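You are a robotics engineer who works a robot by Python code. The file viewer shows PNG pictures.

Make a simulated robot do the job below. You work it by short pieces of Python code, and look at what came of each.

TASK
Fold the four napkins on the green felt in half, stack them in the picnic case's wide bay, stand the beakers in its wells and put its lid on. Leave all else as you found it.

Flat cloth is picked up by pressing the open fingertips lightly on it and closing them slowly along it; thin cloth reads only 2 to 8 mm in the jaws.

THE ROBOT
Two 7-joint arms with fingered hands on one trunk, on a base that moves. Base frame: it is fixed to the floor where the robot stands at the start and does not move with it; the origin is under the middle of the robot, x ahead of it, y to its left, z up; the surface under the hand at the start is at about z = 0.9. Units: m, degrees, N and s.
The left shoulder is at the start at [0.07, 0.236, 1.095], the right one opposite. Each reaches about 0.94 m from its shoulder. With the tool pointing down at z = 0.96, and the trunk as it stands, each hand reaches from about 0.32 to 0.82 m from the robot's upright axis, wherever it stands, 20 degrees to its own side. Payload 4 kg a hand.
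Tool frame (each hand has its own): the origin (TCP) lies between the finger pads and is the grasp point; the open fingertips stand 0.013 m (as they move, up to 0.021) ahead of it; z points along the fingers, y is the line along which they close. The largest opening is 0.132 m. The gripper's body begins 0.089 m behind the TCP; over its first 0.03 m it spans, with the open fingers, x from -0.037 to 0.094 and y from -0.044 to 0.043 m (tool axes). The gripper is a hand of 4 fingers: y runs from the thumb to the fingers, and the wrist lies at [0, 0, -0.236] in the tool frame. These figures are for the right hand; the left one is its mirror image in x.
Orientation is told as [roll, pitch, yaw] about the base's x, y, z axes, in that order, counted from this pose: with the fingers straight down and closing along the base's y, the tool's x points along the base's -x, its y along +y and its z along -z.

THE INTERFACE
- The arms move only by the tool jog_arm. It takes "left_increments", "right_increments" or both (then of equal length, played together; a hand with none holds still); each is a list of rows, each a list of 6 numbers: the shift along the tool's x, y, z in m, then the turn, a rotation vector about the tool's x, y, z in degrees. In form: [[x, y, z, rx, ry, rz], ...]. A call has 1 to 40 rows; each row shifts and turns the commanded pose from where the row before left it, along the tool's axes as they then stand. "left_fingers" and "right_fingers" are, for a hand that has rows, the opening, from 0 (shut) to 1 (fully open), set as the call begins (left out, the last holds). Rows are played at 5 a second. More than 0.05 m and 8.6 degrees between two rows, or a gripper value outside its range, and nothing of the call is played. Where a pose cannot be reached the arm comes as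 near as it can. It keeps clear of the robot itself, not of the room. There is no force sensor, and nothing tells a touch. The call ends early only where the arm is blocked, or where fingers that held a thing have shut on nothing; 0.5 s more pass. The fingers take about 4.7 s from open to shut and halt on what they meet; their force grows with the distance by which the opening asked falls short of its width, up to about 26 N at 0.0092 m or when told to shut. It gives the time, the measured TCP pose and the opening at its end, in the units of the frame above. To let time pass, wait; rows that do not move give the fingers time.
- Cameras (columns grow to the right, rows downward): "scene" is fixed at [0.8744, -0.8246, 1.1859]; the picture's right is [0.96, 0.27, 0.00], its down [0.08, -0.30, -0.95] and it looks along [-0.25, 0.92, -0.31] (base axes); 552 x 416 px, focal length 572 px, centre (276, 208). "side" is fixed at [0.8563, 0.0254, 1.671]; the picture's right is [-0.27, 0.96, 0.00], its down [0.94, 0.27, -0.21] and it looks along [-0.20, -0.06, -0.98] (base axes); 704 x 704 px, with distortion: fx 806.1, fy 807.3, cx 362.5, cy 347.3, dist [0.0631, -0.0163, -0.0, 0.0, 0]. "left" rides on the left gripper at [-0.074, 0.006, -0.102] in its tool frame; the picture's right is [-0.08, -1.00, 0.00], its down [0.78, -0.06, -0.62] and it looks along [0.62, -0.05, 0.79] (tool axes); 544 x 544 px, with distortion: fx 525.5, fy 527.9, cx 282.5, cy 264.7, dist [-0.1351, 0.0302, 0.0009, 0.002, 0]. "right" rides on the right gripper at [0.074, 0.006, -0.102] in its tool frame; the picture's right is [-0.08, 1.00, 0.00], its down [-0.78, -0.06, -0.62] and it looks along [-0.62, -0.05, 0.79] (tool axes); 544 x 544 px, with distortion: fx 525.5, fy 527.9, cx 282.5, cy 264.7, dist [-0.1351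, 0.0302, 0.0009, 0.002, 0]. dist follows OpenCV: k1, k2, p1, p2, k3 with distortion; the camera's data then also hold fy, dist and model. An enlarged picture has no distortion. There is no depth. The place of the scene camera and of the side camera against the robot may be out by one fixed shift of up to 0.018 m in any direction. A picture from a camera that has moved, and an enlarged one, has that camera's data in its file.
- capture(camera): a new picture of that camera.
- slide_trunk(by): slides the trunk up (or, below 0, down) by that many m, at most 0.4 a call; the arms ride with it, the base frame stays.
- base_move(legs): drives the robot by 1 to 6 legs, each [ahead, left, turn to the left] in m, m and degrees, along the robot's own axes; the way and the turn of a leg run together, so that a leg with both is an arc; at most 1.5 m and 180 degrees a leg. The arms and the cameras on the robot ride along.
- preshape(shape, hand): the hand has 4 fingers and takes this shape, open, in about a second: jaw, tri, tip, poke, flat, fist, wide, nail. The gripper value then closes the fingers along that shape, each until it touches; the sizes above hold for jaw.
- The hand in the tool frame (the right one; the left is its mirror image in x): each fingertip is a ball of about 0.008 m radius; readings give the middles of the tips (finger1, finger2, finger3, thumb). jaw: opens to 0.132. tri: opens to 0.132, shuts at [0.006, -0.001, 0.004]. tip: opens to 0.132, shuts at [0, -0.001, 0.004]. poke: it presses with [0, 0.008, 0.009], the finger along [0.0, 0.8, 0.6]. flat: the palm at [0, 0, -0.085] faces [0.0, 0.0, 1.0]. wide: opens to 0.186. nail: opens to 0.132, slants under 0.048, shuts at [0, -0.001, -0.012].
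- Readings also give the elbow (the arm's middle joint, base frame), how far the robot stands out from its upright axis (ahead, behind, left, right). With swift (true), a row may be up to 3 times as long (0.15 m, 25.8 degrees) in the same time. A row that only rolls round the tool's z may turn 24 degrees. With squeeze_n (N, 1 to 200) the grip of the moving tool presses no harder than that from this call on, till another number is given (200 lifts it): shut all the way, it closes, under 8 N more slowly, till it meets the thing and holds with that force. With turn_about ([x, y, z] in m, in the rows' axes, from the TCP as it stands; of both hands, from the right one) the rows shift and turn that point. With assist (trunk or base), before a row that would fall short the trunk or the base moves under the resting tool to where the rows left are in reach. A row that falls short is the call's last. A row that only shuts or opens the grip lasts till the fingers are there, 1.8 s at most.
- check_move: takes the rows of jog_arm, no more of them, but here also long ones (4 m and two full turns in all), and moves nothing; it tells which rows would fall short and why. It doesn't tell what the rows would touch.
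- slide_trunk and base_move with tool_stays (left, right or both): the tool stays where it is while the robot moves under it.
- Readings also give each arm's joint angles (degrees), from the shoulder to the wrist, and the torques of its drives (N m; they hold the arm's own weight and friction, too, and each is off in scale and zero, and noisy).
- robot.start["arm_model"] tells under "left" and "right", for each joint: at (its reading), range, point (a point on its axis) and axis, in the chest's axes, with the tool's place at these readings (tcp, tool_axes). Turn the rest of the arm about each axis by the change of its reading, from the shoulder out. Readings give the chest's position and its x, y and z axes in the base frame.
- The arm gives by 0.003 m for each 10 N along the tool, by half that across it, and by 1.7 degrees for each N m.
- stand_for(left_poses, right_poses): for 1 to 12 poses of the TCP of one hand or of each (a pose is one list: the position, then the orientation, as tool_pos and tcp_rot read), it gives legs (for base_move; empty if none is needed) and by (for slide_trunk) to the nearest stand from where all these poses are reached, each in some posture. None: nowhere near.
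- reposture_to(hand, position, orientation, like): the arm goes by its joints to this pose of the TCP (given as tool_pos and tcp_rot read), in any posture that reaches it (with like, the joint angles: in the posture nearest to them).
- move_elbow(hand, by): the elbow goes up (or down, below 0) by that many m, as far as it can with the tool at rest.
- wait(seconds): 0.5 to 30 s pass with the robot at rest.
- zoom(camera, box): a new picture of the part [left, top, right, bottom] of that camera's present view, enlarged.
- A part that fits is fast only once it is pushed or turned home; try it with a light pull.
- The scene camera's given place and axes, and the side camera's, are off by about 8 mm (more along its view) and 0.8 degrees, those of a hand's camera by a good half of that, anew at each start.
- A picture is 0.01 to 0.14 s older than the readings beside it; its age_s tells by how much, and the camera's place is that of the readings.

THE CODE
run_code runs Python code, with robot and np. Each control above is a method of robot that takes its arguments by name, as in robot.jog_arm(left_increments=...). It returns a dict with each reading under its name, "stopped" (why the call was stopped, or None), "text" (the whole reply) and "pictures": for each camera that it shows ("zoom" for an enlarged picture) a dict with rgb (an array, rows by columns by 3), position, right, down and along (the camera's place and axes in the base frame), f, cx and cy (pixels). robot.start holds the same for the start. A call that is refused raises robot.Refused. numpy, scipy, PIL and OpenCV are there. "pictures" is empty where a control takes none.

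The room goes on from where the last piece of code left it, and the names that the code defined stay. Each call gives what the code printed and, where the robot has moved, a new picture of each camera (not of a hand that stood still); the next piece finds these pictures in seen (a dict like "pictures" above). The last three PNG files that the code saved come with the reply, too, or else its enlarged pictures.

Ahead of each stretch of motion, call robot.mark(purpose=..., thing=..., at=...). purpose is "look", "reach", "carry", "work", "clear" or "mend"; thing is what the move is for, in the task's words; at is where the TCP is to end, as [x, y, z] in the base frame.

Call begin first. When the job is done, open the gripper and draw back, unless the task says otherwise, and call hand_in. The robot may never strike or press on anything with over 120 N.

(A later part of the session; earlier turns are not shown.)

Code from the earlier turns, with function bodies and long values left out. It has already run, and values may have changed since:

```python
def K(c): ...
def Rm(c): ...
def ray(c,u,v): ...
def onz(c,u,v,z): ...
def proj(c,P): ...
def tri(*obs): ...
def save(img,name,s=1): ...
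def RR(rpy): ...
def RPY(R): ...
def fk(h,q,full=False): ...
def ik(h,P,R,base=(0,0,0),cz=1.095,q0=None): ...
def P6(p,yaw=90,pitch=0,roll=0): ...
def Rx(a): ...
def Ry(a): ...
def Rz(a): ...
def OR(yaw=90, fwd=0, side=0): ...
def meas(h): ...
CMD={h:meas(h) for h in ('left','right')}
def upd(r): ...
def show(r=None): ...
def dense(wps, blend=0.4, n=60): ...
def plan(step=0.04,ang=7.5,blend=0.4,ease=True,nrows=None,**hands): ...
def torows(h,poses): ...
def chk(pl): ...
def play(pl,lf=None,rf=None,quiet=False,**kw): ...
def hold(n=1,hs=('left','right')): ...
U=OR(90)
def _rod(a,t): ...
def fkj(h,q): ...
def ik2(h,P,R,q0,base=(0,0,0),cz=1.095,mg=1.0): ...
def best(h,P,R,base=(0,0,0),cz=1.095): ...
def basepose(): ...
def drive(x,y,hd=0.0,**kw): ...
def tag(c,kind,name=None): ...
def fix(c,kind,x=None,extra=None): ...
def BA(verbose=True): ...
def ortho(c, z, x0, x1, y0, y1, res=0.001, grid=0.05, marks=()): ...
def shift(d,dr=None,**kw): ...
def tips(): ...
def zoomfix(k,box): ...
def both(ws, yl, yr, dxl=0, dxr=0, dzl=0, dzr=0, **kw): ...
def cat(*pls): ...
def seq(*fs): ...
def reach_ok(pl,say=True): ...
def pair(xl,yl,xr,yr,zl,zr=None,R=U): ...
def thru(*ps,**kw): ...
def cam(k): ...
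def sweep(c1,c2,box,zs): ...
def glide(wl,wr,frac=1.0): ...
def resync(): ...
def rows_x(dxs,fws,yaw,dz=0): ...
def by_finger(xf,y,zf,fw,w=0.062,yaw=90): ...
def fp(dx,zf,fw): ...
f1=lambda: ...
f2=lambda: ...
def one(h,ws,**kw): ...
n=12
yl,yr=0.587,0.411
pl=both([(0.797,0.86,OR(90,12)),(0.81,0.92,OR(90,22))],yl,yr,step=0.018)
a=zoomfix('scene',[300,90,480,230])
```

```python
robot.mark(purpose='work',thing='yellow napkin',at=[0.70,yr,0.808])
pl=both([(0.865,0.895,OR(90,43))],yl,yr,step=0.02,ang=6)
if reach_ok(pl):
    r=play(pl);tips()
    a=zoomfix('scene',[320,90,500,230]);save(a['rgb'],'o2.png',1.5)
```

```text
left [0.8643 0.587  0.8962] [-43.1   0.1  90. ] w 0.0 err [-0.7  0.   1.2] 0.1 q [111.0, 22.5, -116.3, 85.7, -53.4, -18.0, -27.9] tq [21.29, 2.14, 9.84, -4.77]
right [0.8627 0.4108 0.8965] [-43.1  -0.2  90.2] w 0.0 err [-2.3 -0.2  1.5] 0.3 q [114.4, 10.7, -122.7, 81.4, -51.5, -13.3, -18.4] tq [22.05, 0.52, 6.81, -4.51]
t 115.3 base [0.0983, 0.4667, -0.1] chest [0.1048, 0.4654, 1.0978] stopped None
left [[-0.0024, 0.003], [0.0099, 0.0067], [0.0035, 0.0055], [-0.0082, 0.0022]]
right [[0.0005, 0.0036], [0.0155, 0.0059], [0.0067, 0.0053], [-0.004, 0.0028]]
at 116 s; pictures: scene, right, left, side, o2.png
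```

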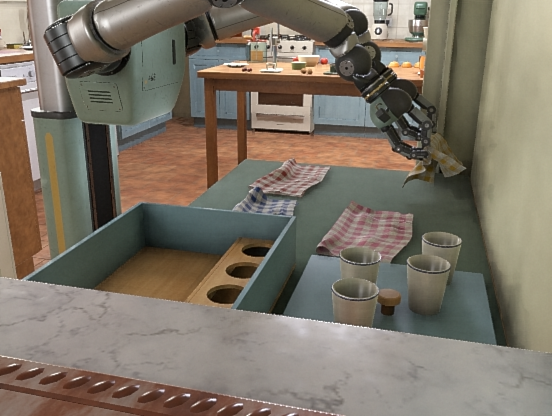

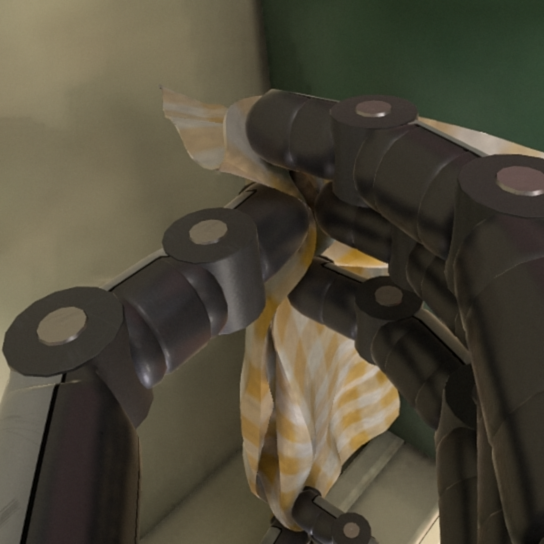

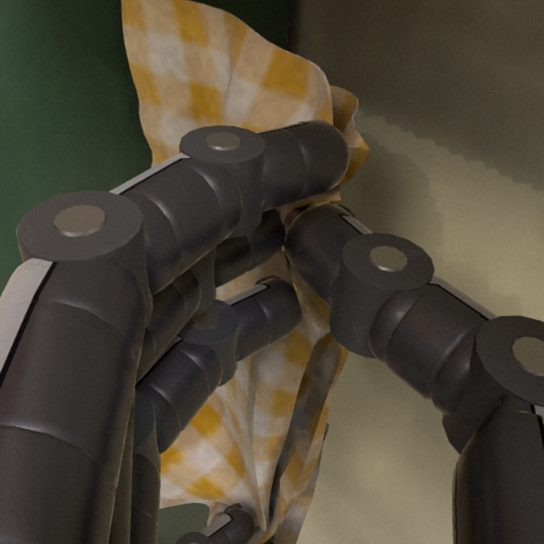

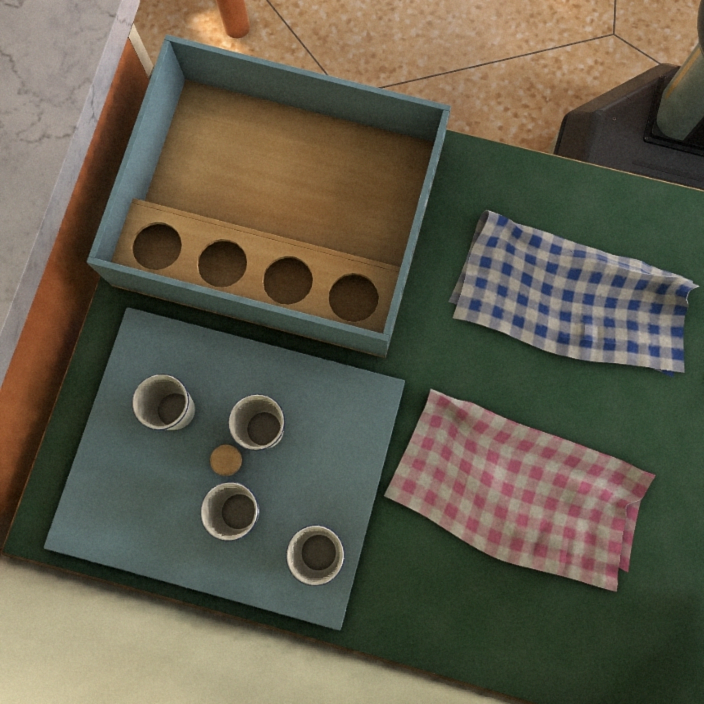

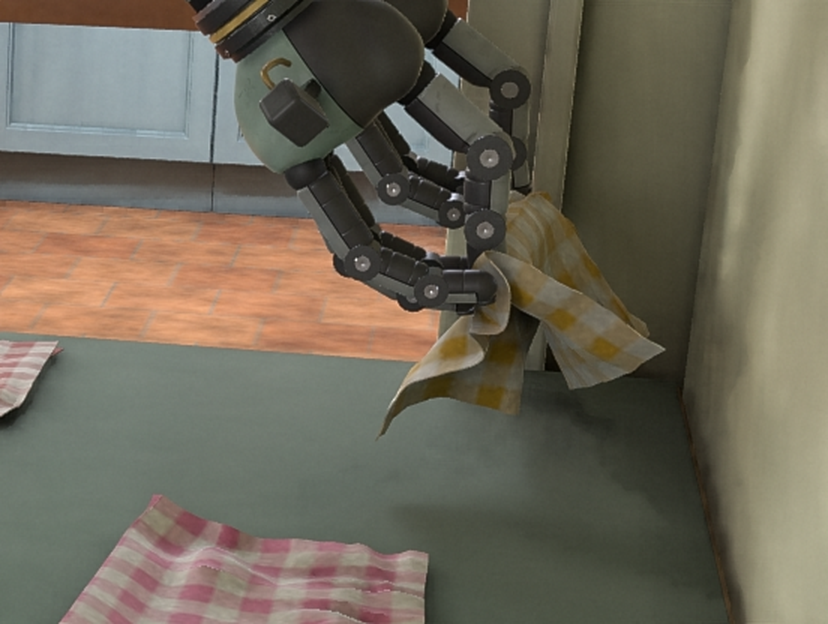

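```python
pl=both([(0.862,0.862,OR(90,43)),(0.80,0.845,OR(90,43)),(0.755,0.828,OR(90,42))],yl,yr,step=0.014)
if reach_ok(pl):
    r=play(pl);tips()
    a=zoomfix('scene',[290,110,470,230]);save(a['rgb'],'o2.png',1.5)
```

```text
left [0.7545 0.5862 0.8288] [-42.1  -0.1  89.8] w 0.0 err [-0.5 -0.8  0.8] 0.2 q [108.7, 27.8, -118.1, 108.6, -57.8, -31.8, -13.4] tq [17.81, 0.7, 9.88, -3.38]
right [0.7535 0.411  0.8289] [-42.1   0.1  89.8] w 0.0 err [-1.5  0.   0.9] 0.2 q [113.4, 13.1, -124.0, 104.0, -56.5, -26.7, -1.4] tq [20.18, 1.01, 7.17, -2.79]
t 120.2 base [0.0983, 0.4667, -0.1] chest [0.1043, 0.4656, 1.0979] stopped None
left [[-0.0024, 0.003], [0.0099, 0.0067], [0.0035, 0.0055], [-0.0082, 0.0022]]
right [[0.0005, 0.0036], [0.0155, 0.0059], [0.0067, 0.0053], [-0.004, 0.0028]]
at 120 s; pictures: scene, right, left, side, o2.png
```

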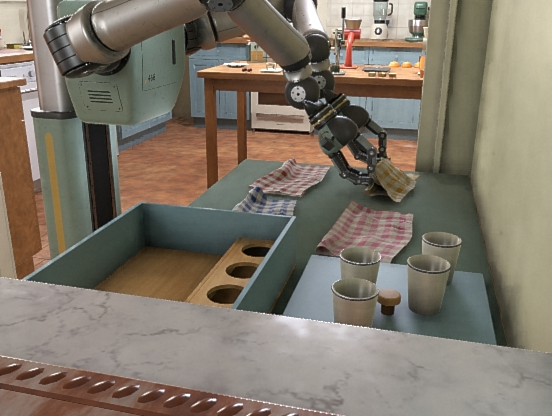

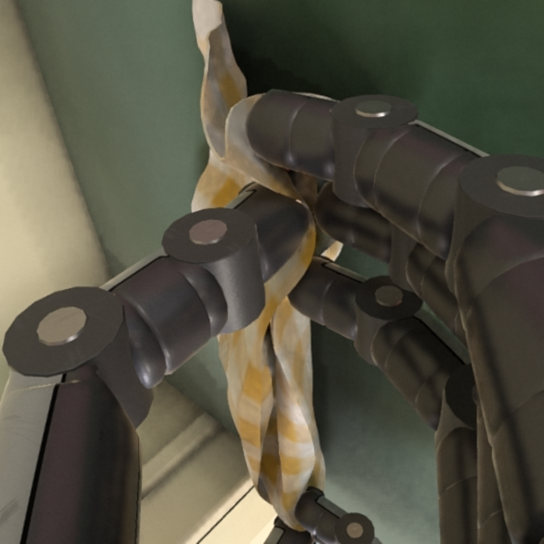

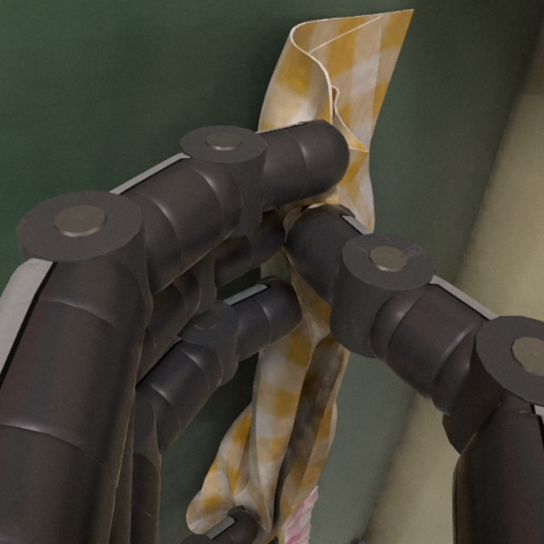

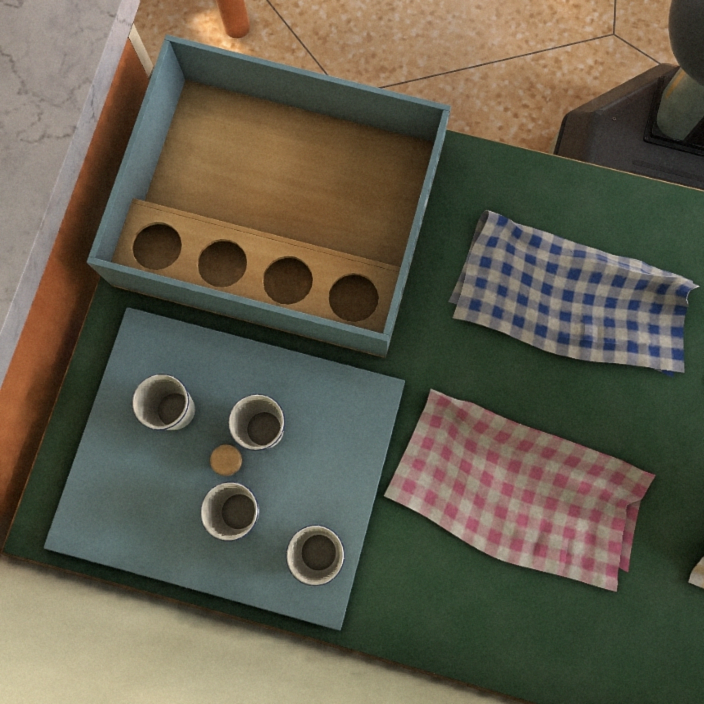

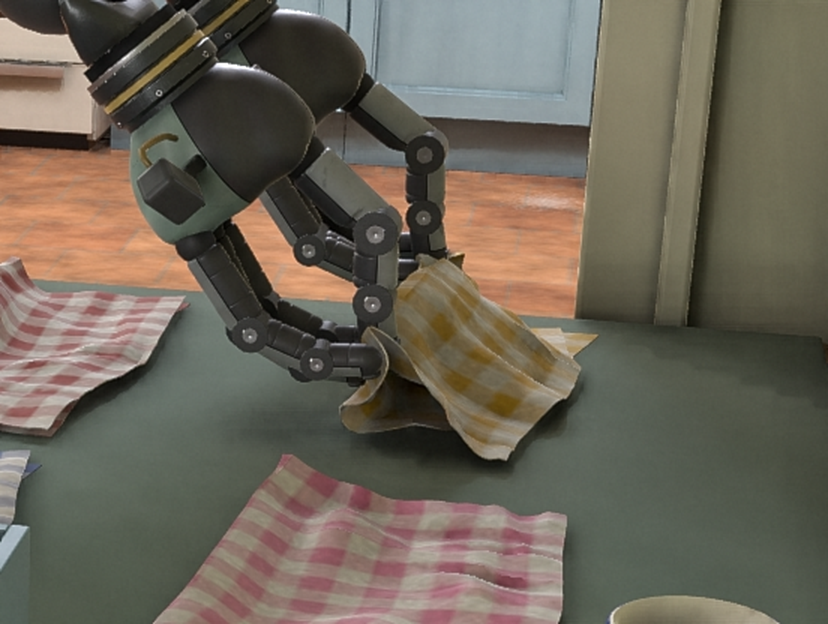

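```python
pl=both([(0.725,0.815,OR(90,41)),(0.70,0.809,OR(90,39))],yl,yr,step=0.012)
if reach_ok(pl):
    r=play(pl);tips()
    a=zoomfix('scene',[280,130,440,230]);save(a['rgb'],'o2.png',1.5)
```

```text
left [0.6997 0.5864 0.8103] [-39.4   0.3  90. ] w 0.0 err [-0.3 -0.6  1.3] 0.5 q [108.7, 28.4, -118.8, 117.2, -61.9, -33.6, -4.9] tq [17.14, 0.35, 9.79, -2.13]
right [0.6982 0.4115 0.8097] [-39.1  -0.2  90. ] w 0.0 err [-1.8  0.5  0.7] 0.2 q [112.8, 13.4, -122.8, 112.3, -60.9, -28.4, 6.3] tq [18.63, 0.63, 6.86, -1.93]
t 121.8 base [0.0983, 0.4667, -0.1] chest [0.104, 0.4652, 1.098] stopped None
left [[-0.0024, 0.003], [0.0099, 0.0067], [0.0035, 0.0055], [-0.0082, 0.0022]]
right [[0.0005, 0.0036], [0.0155, 0.0059], [0.0067, 0.0053], [-0.004, 0.0028]]
at 122 s; pictures: scene, right, left, side, o2.png
```

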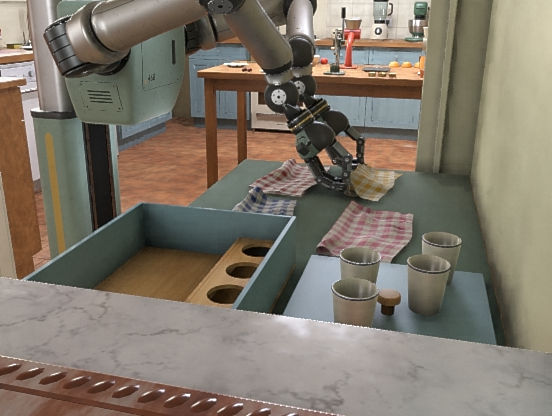

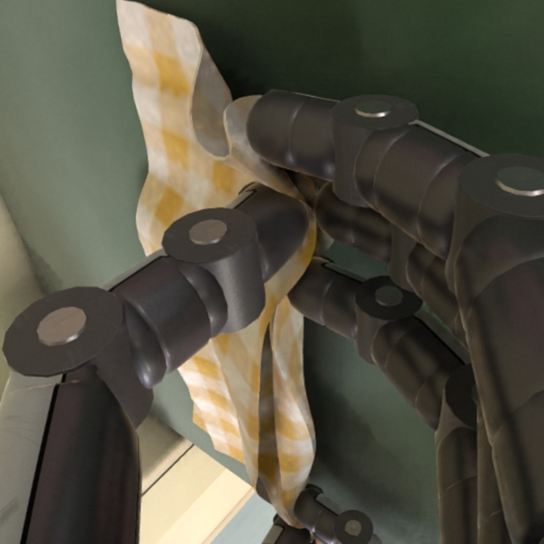

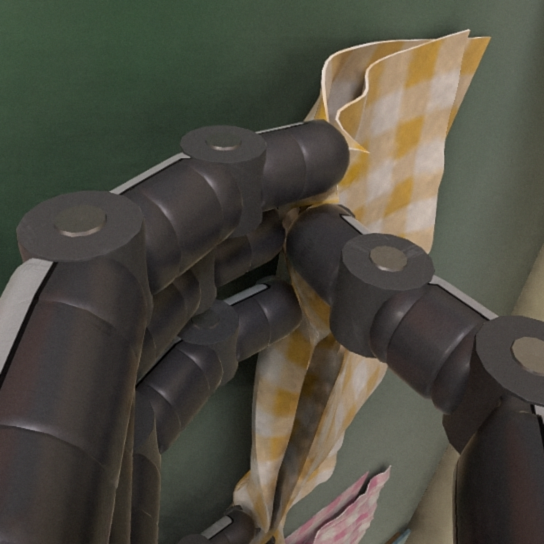

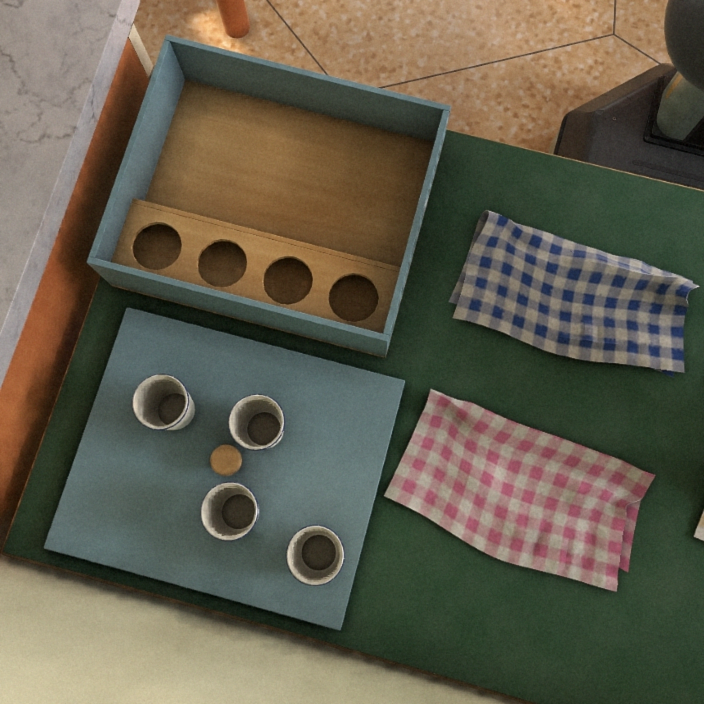

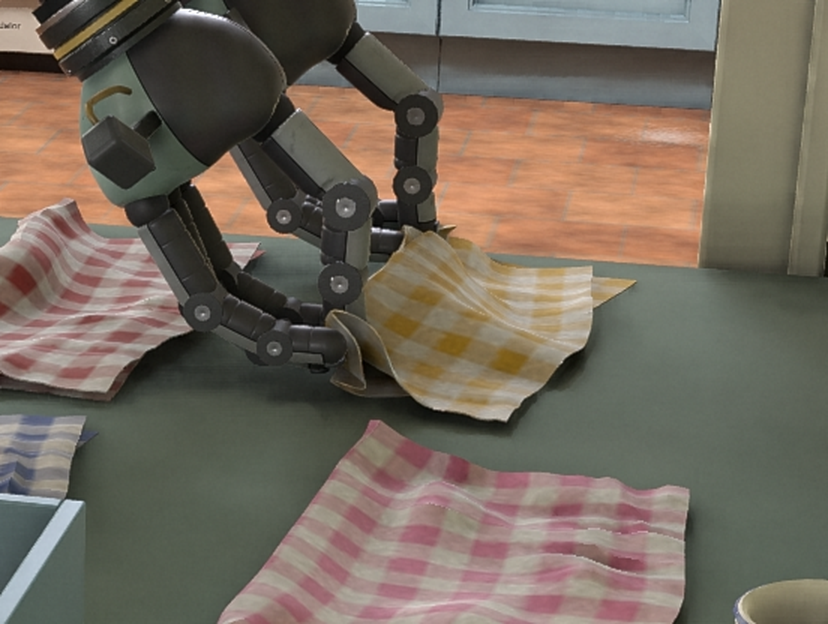

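```python
robot.mark(purpose='clear',thing='yellow napkin',at=[0.64,yr,0.88])
pl=seq(lambda:both([(0.684,0.816,OR(90,28))],yl,yr,nrows=7,ease=False),lambda:both([(0.652,0.82,OR(90,13)),(0.64,0.88,U)],yl,yr,step=0.018))
if reach_ok(pl):
    r=play(pl,lf=0.47,rf=0.47,squeeze_n=10)
    a=zoomfix('scene',[280,130,440,230]);save(a['rgb'],'o2.png',1.5)
    save(np.hstack([ortho(c,0.79,0.5,0.85,0.33,0.66) for c in (cam('left'),cam('right'),a)]),'o1.png',1.4)
```

```text
left [0.6395 0.586  0.8807] [-0.4  0.2 89.9] w 0.0617 err [-0.5 -1.   0.7] 0.5 q [121.4, 23.1, -117.7, 99.2, -70.8, 25.5, -16.7] tq [17.43, 1.18, 9.74, -4.63]
right [0.6381 0.4113 0.8809] [-0.1 -0.1 89.9] w 0.062 err [-1.9  0.3  0.9] 0.2 q [119.1, 14.4, -114.2, 93.9, -71.5, 26.7, -11.9] tq [19.94, -0.31, 7.8, -3.24]
t 125.1 base [0.0983, 0.4667, -0.1] chest [0.1042, 0.4651, 1.0976] stopped None
at 125 s; pictures: scene, right, left, side, o2.png, o1.png
```

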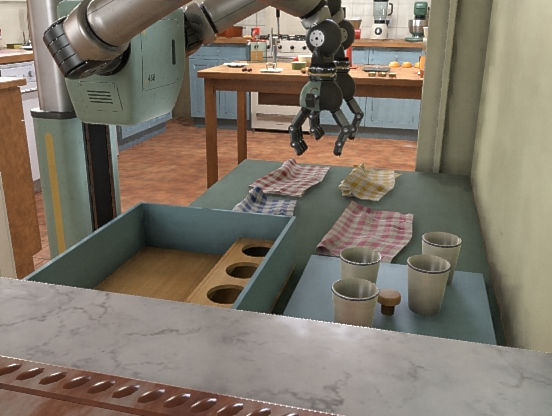

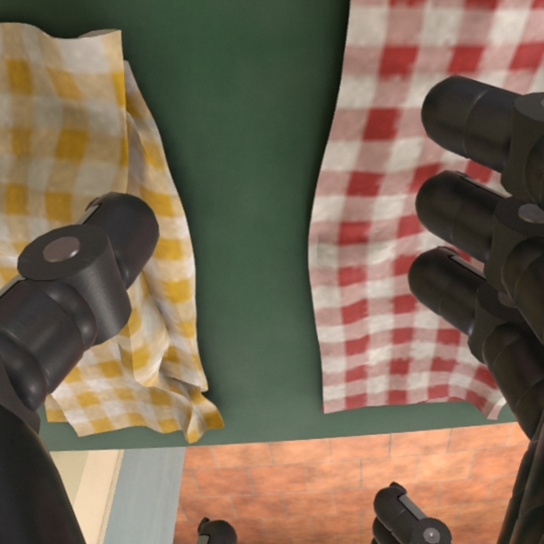

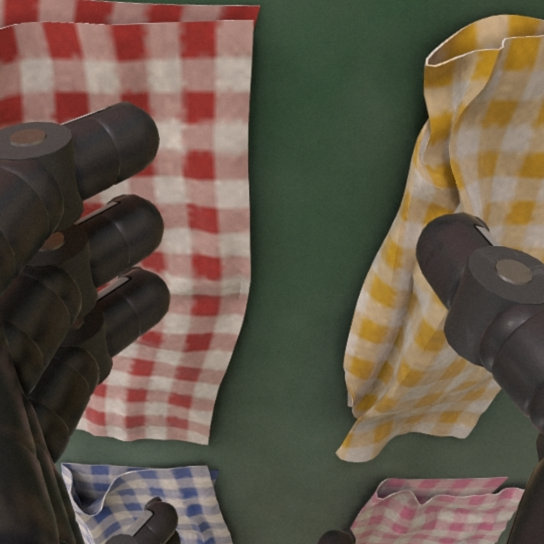

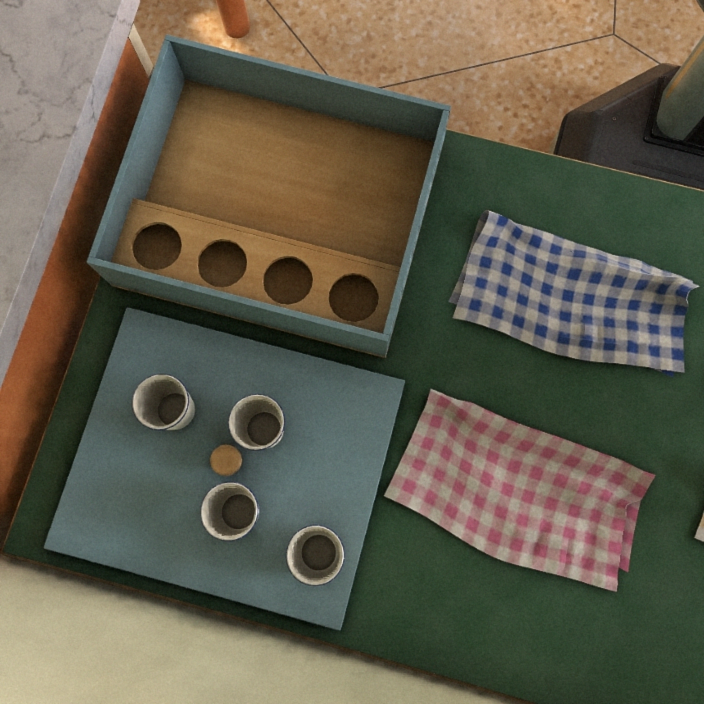

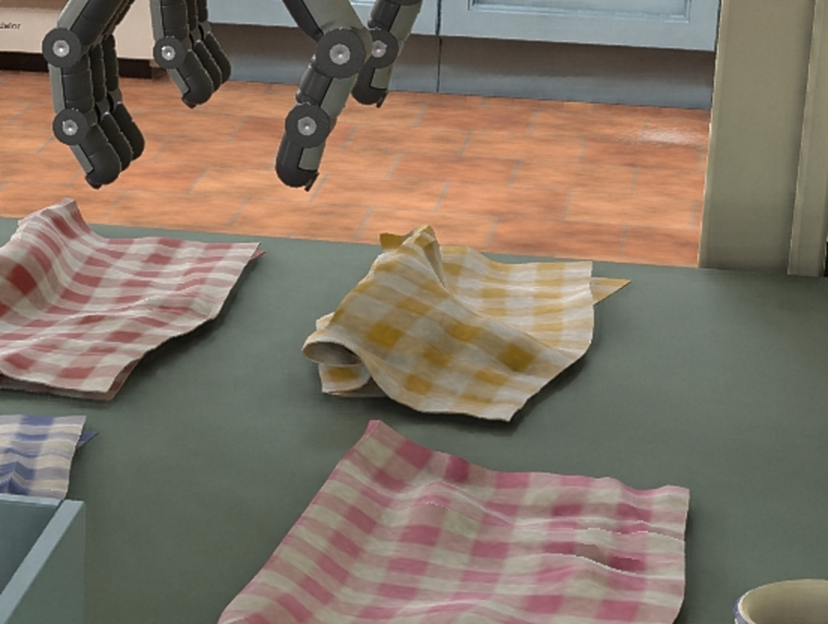

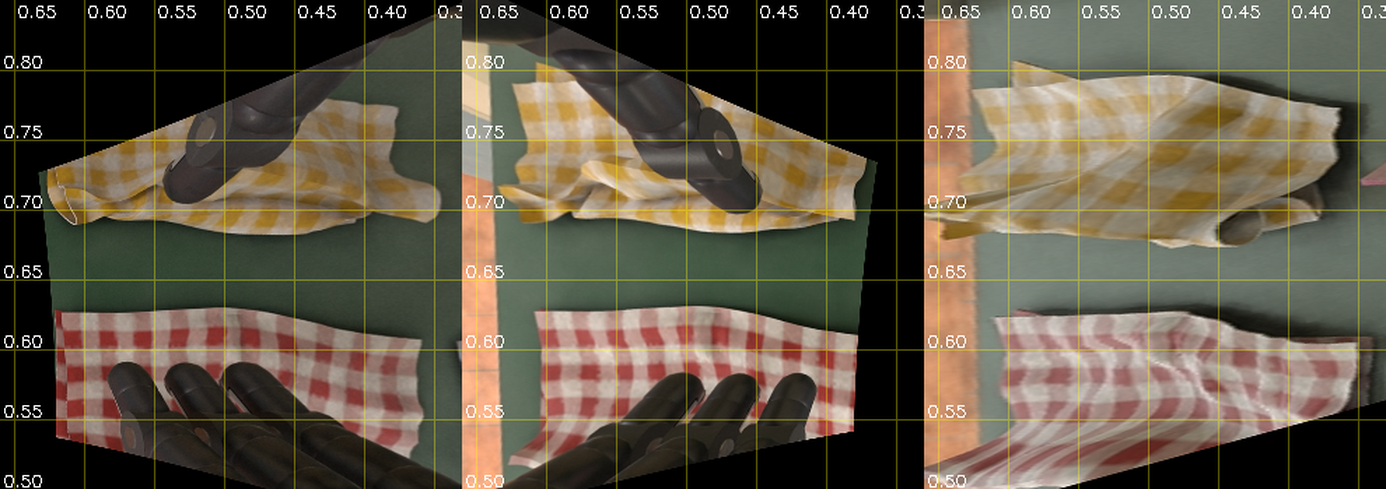

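```python
a=zoomfix('scene',[332,155,408,212]);save(a['rgb'],'o1.png',1.8)
a=robot.zoom(camera='left',box=[330,0,544,240])['pictures']['zoom'];save(a['rgb'],'o2.png',1.4)
a=robot.zoom(camera='right',box=[0,0,240,460])['pictures']['zoom'];save(a['rgb'],'o3.png',1.4)
```

```text
at 125 s; pictures: o1.png, o2.png, o3.png
```

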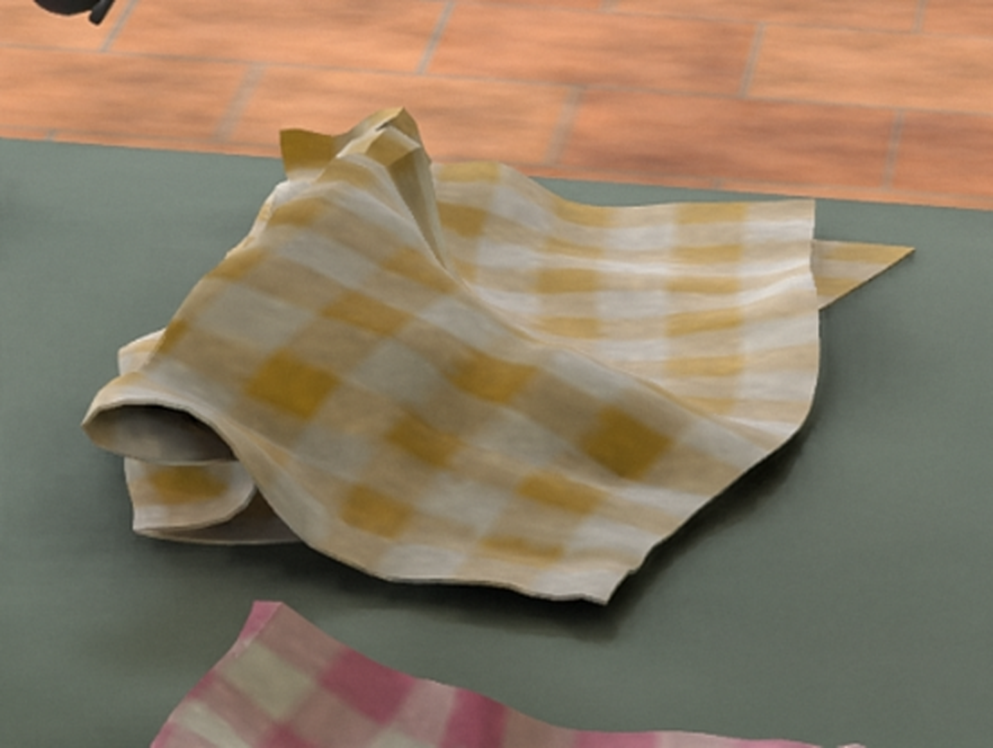

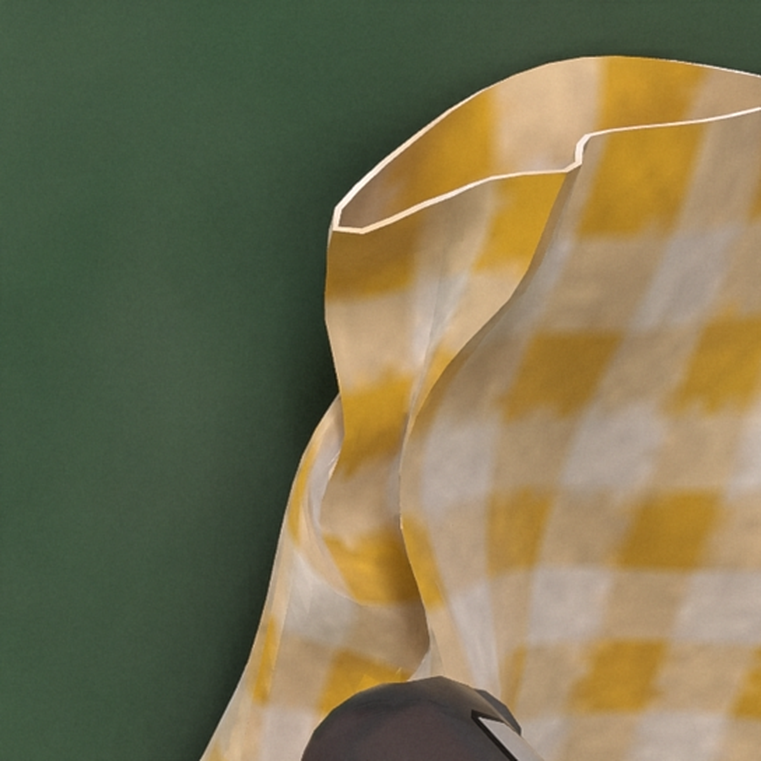

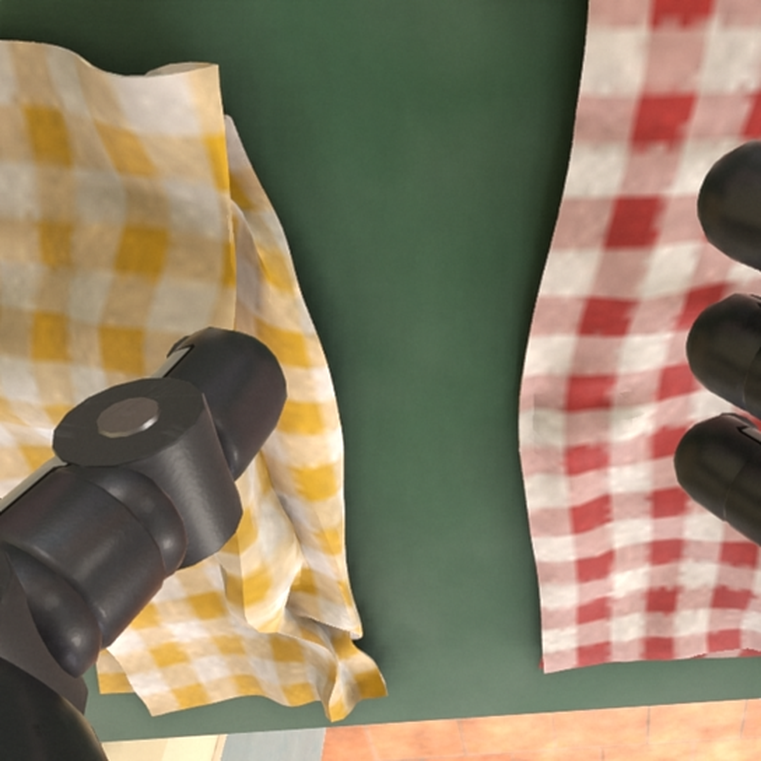

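```python
robot.mark(purpose='mend',thing='yellow napkin',at=[0.86,0.415,0.80])
W=0.03
def fq(xl,xr,zf,fw,yl=0.58,yr=0.418,w=None): return dict(left=by_finger(xl,yl,zf,fw,w or W),right=by_finger(xr,yr,zf+0.0005,fw,w or W))
f1=lambda:seq(lambda:thru(fq(0.755,0.75,0.86,8),fq(0.768,0.758,0.815,10),step=0.025),lambda:thru(fq(0.768,0.758,0.7892,10),step=0.009,ease=False))
f2=lambda:thru(fq(0.80,0.797,0.7888,21),fq(0.832,0.836,0.788,32),step=0.007,ang=3)
if reach_ok(seq(f1,f2)):
    r=play(f1(),lf=W/0.132,rf=W/0.132)
    e=[meas(h)[0][2]-CMD[h][0][2] for h in('left','right')];print(e)
    a=zoomfix('scene',[320,140,440,220]);save(a['rgb'],'o1.png',1.5)
```

```text
left [0.7902 0.5794 0.8003] [-10.2   0.1  90.1] w 0.0294 err [-0.1 -0.6  2.1] 0.2 q [108.8, 10.6, -126.4, 68.7, -59.6, 19.8, -29.1] tq [21.06, 0.84, 7.5, -5.52]
right [0.7786 0.418  0.801 ] [-10.2  -0.1  90.1] w 0.0297 err [-1.7  0.   2.3] 0.2 q [108.1, 3.3, -124.6, 66.2, -60.8, 20.3, -24.1] tq [22.13, 0.36, 5.43, -3.97]
t 128.0 base [0.0983, 0.4667, -0.1] chest [0.1044, 0.4653, 1.0972] stopped None
[np.float64(0.0020952290597661127), np.float64(0.0022952290597662017)]
at 128 s; pictures: scene, right, left, side, o1.png
```

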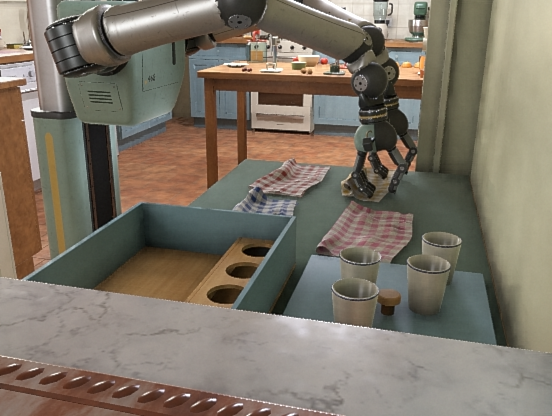

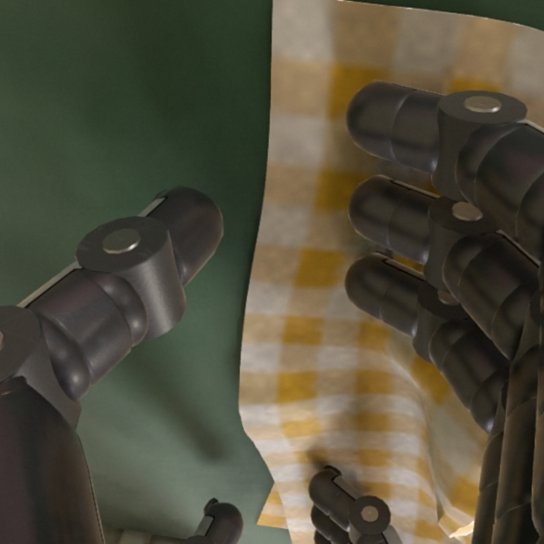

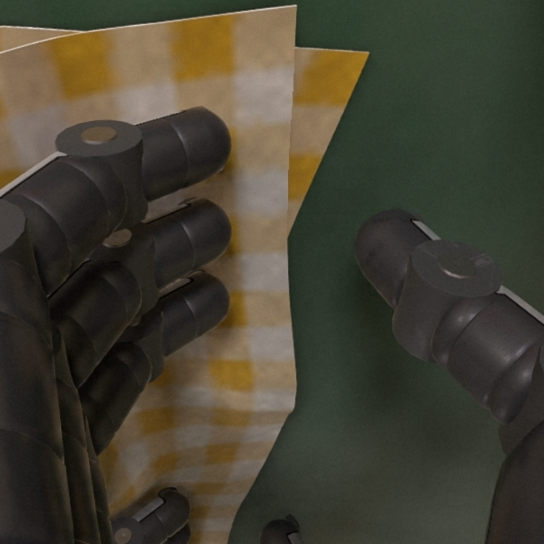

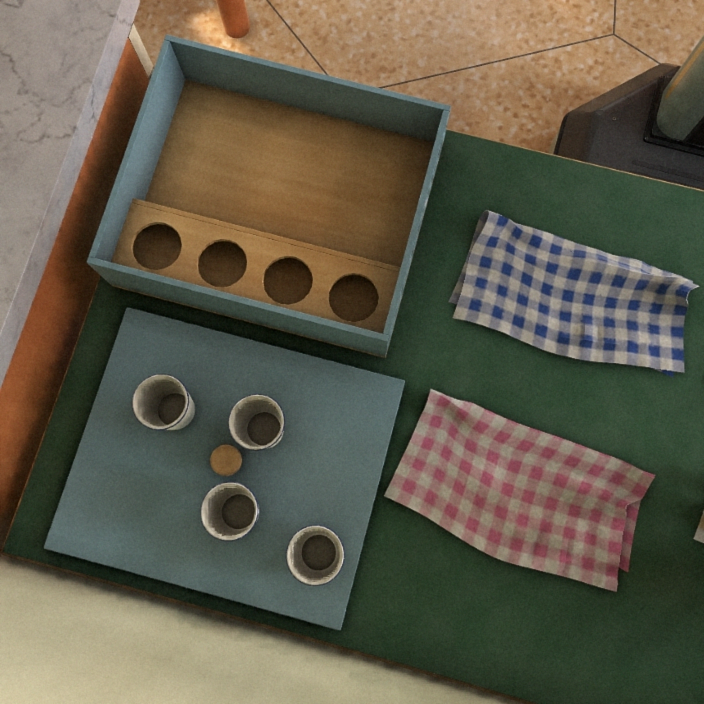

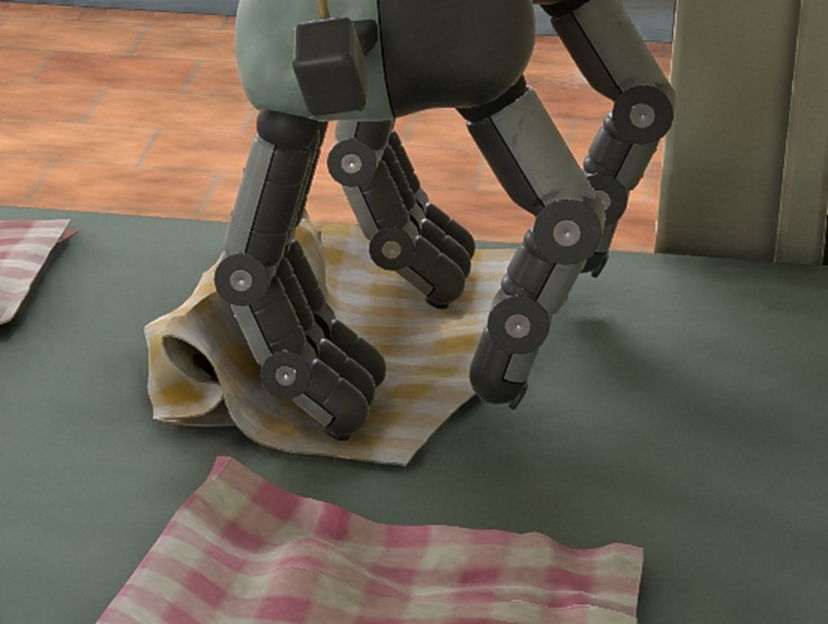

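```python
pl=thru(fq(0.773,0.764,0.7882,12),fq(0.80,0.797,0.788,21),fq(0.832,0.836,0.7875,32),step=0.007,ang=3)
r=play(pl)
a=zoomfix('scene',[320,140,460,220]);save(a['rgb'],'o1.png',1.5)
save(np.hstack([ortho(c,0.79,0.6,0.95,0.33,0.66) for c in (cam('left'),cam('right'),a)]),'o2.png',1.4)
```

```text
left [0.8487 0.5795 0.8065] [-32.1   0.1  90.1] w 0.0304 err [-0.6 -0.5  2.3] 0.2 q [106.8, 16.1, -123.8, 78.0, -50.0, -7.2, -26.2] tq [22.05, 1.69, 9.17, -4.59]
right [0.8506 0.4189 0.807 ] [-31.8  -0.3  89.9] w 0.0297 err [-2.7  0.9  2.3] 0.4 q [106.0, 6.3, -123.7, 71.3, -51.6, -4.5, -21.5] tq [21.51, 1.04, 5.8, -3.18]
t 130.9 base [0.0983, 0.4667, -0.1] chest [0.1043, 0.4652, 1.0972] stopped None
at 131 s; pictures: scene, right, left, side, o1.png, o2.png
```

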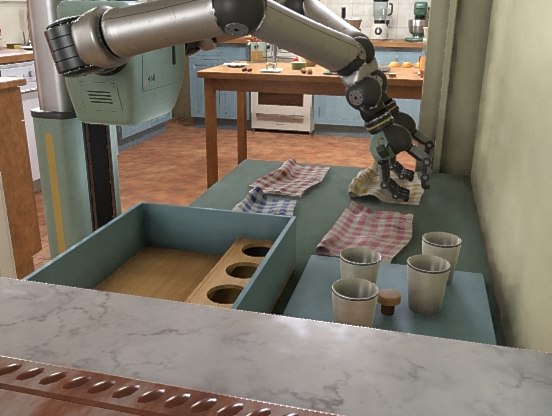

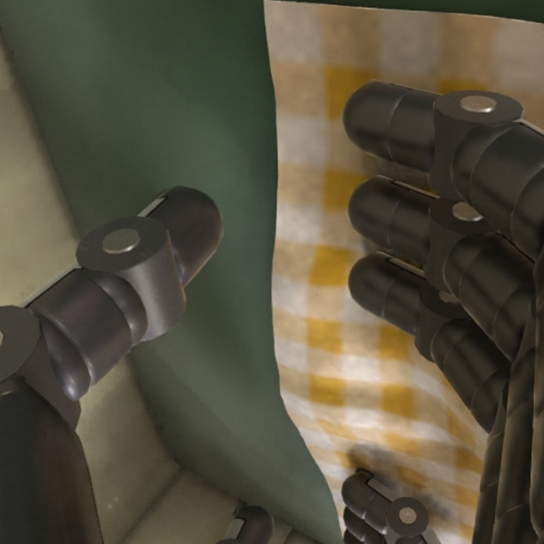

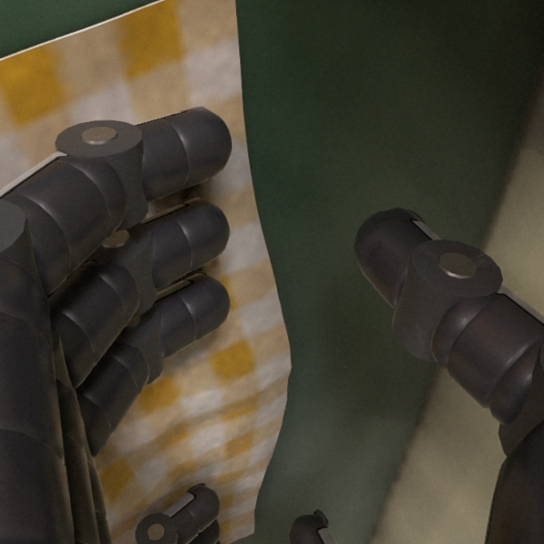

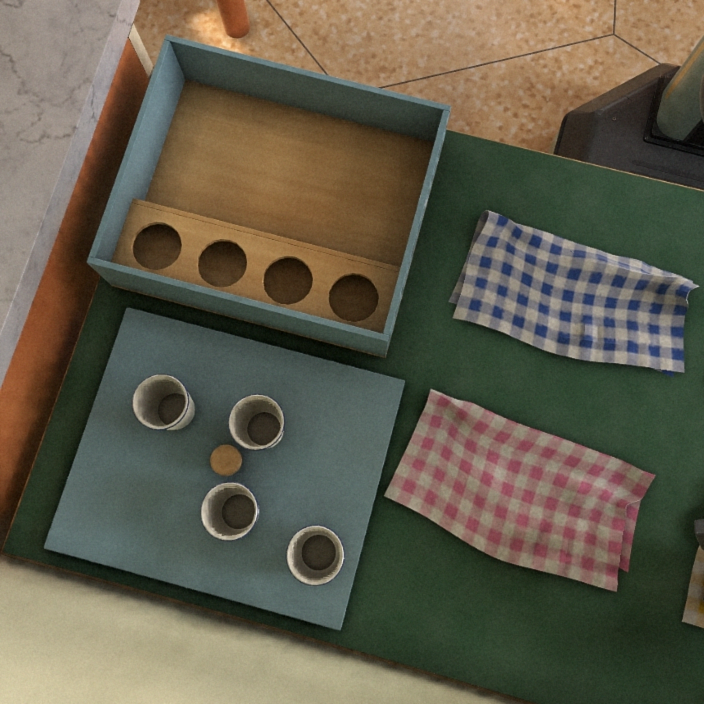

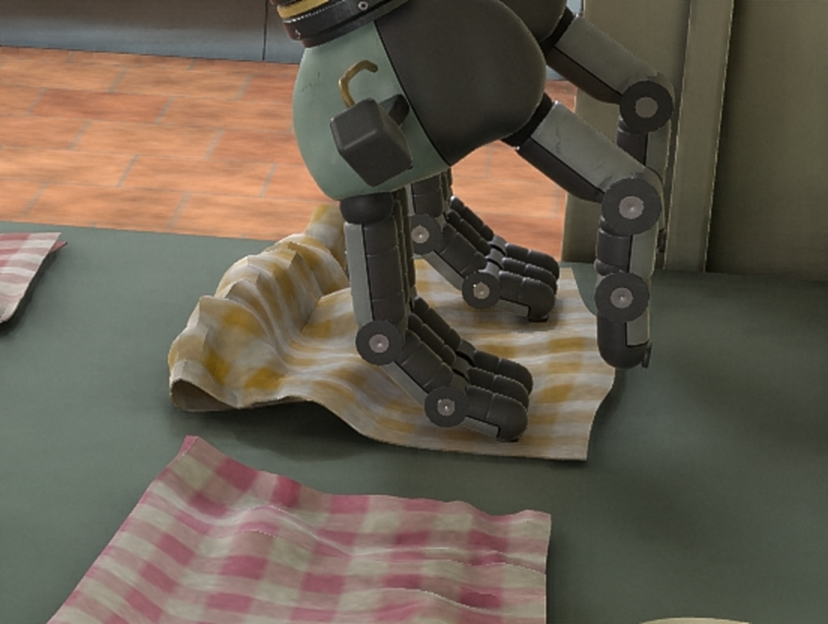

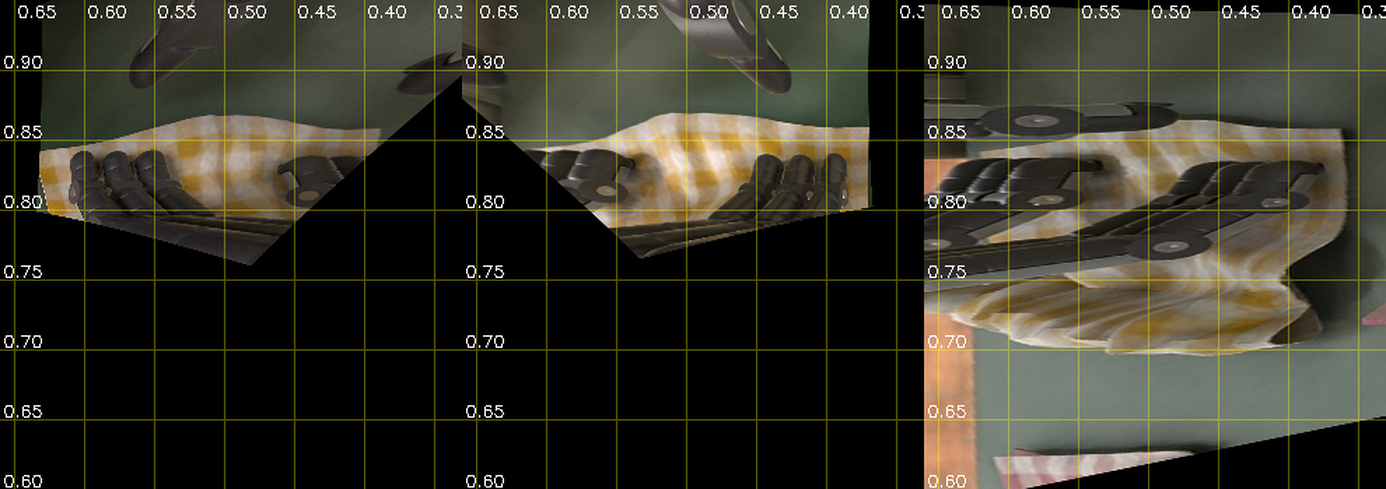

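```python
pl=thru(fq(0.812,0.806,0.788,21),fq(0.79,0.776,0.7885,10),step=0.007,ang=3)
r=play(pl)
a=zoomfix('scene',[310,140,450,220]);save(a['rgb'],'o1.png',1.5)
save(np.hstack([ortho(c,0.79,0.6,0.95,0.33,0.66) for c in (cam('left'),cam('right'),a)]),'o2.png',1.4)
```

```text
left [0.8122 0.5794 0.7994] [-10.3   0.1  90.1] w 0.0304 err [-0.1 -0.6  1.9] 0.3 q [105.4, 8.2, -123.9, 59.6, -62.8, 20.4, -35.1] tq [22.93, 1.58, 7.67, -5.37]
right [0.7978 0.4182 0.8007] [-10.3  -0.2  90. ] w 0.0297 err [-0.5  0.2  2.7] 0.4 q [105.3, 1.4, -122.7, 58.3, -63.6, 20.7, -29.4] tq [20.75, 0.2, 5.6, -1.69]
t 133.2 base [0.0983, 0.4667, -0.1] chest [0.1048, 0.4652, 1.0972] stopped None
at 133 s; pictures: scene, right, left, side, o1.png, o2.png
```

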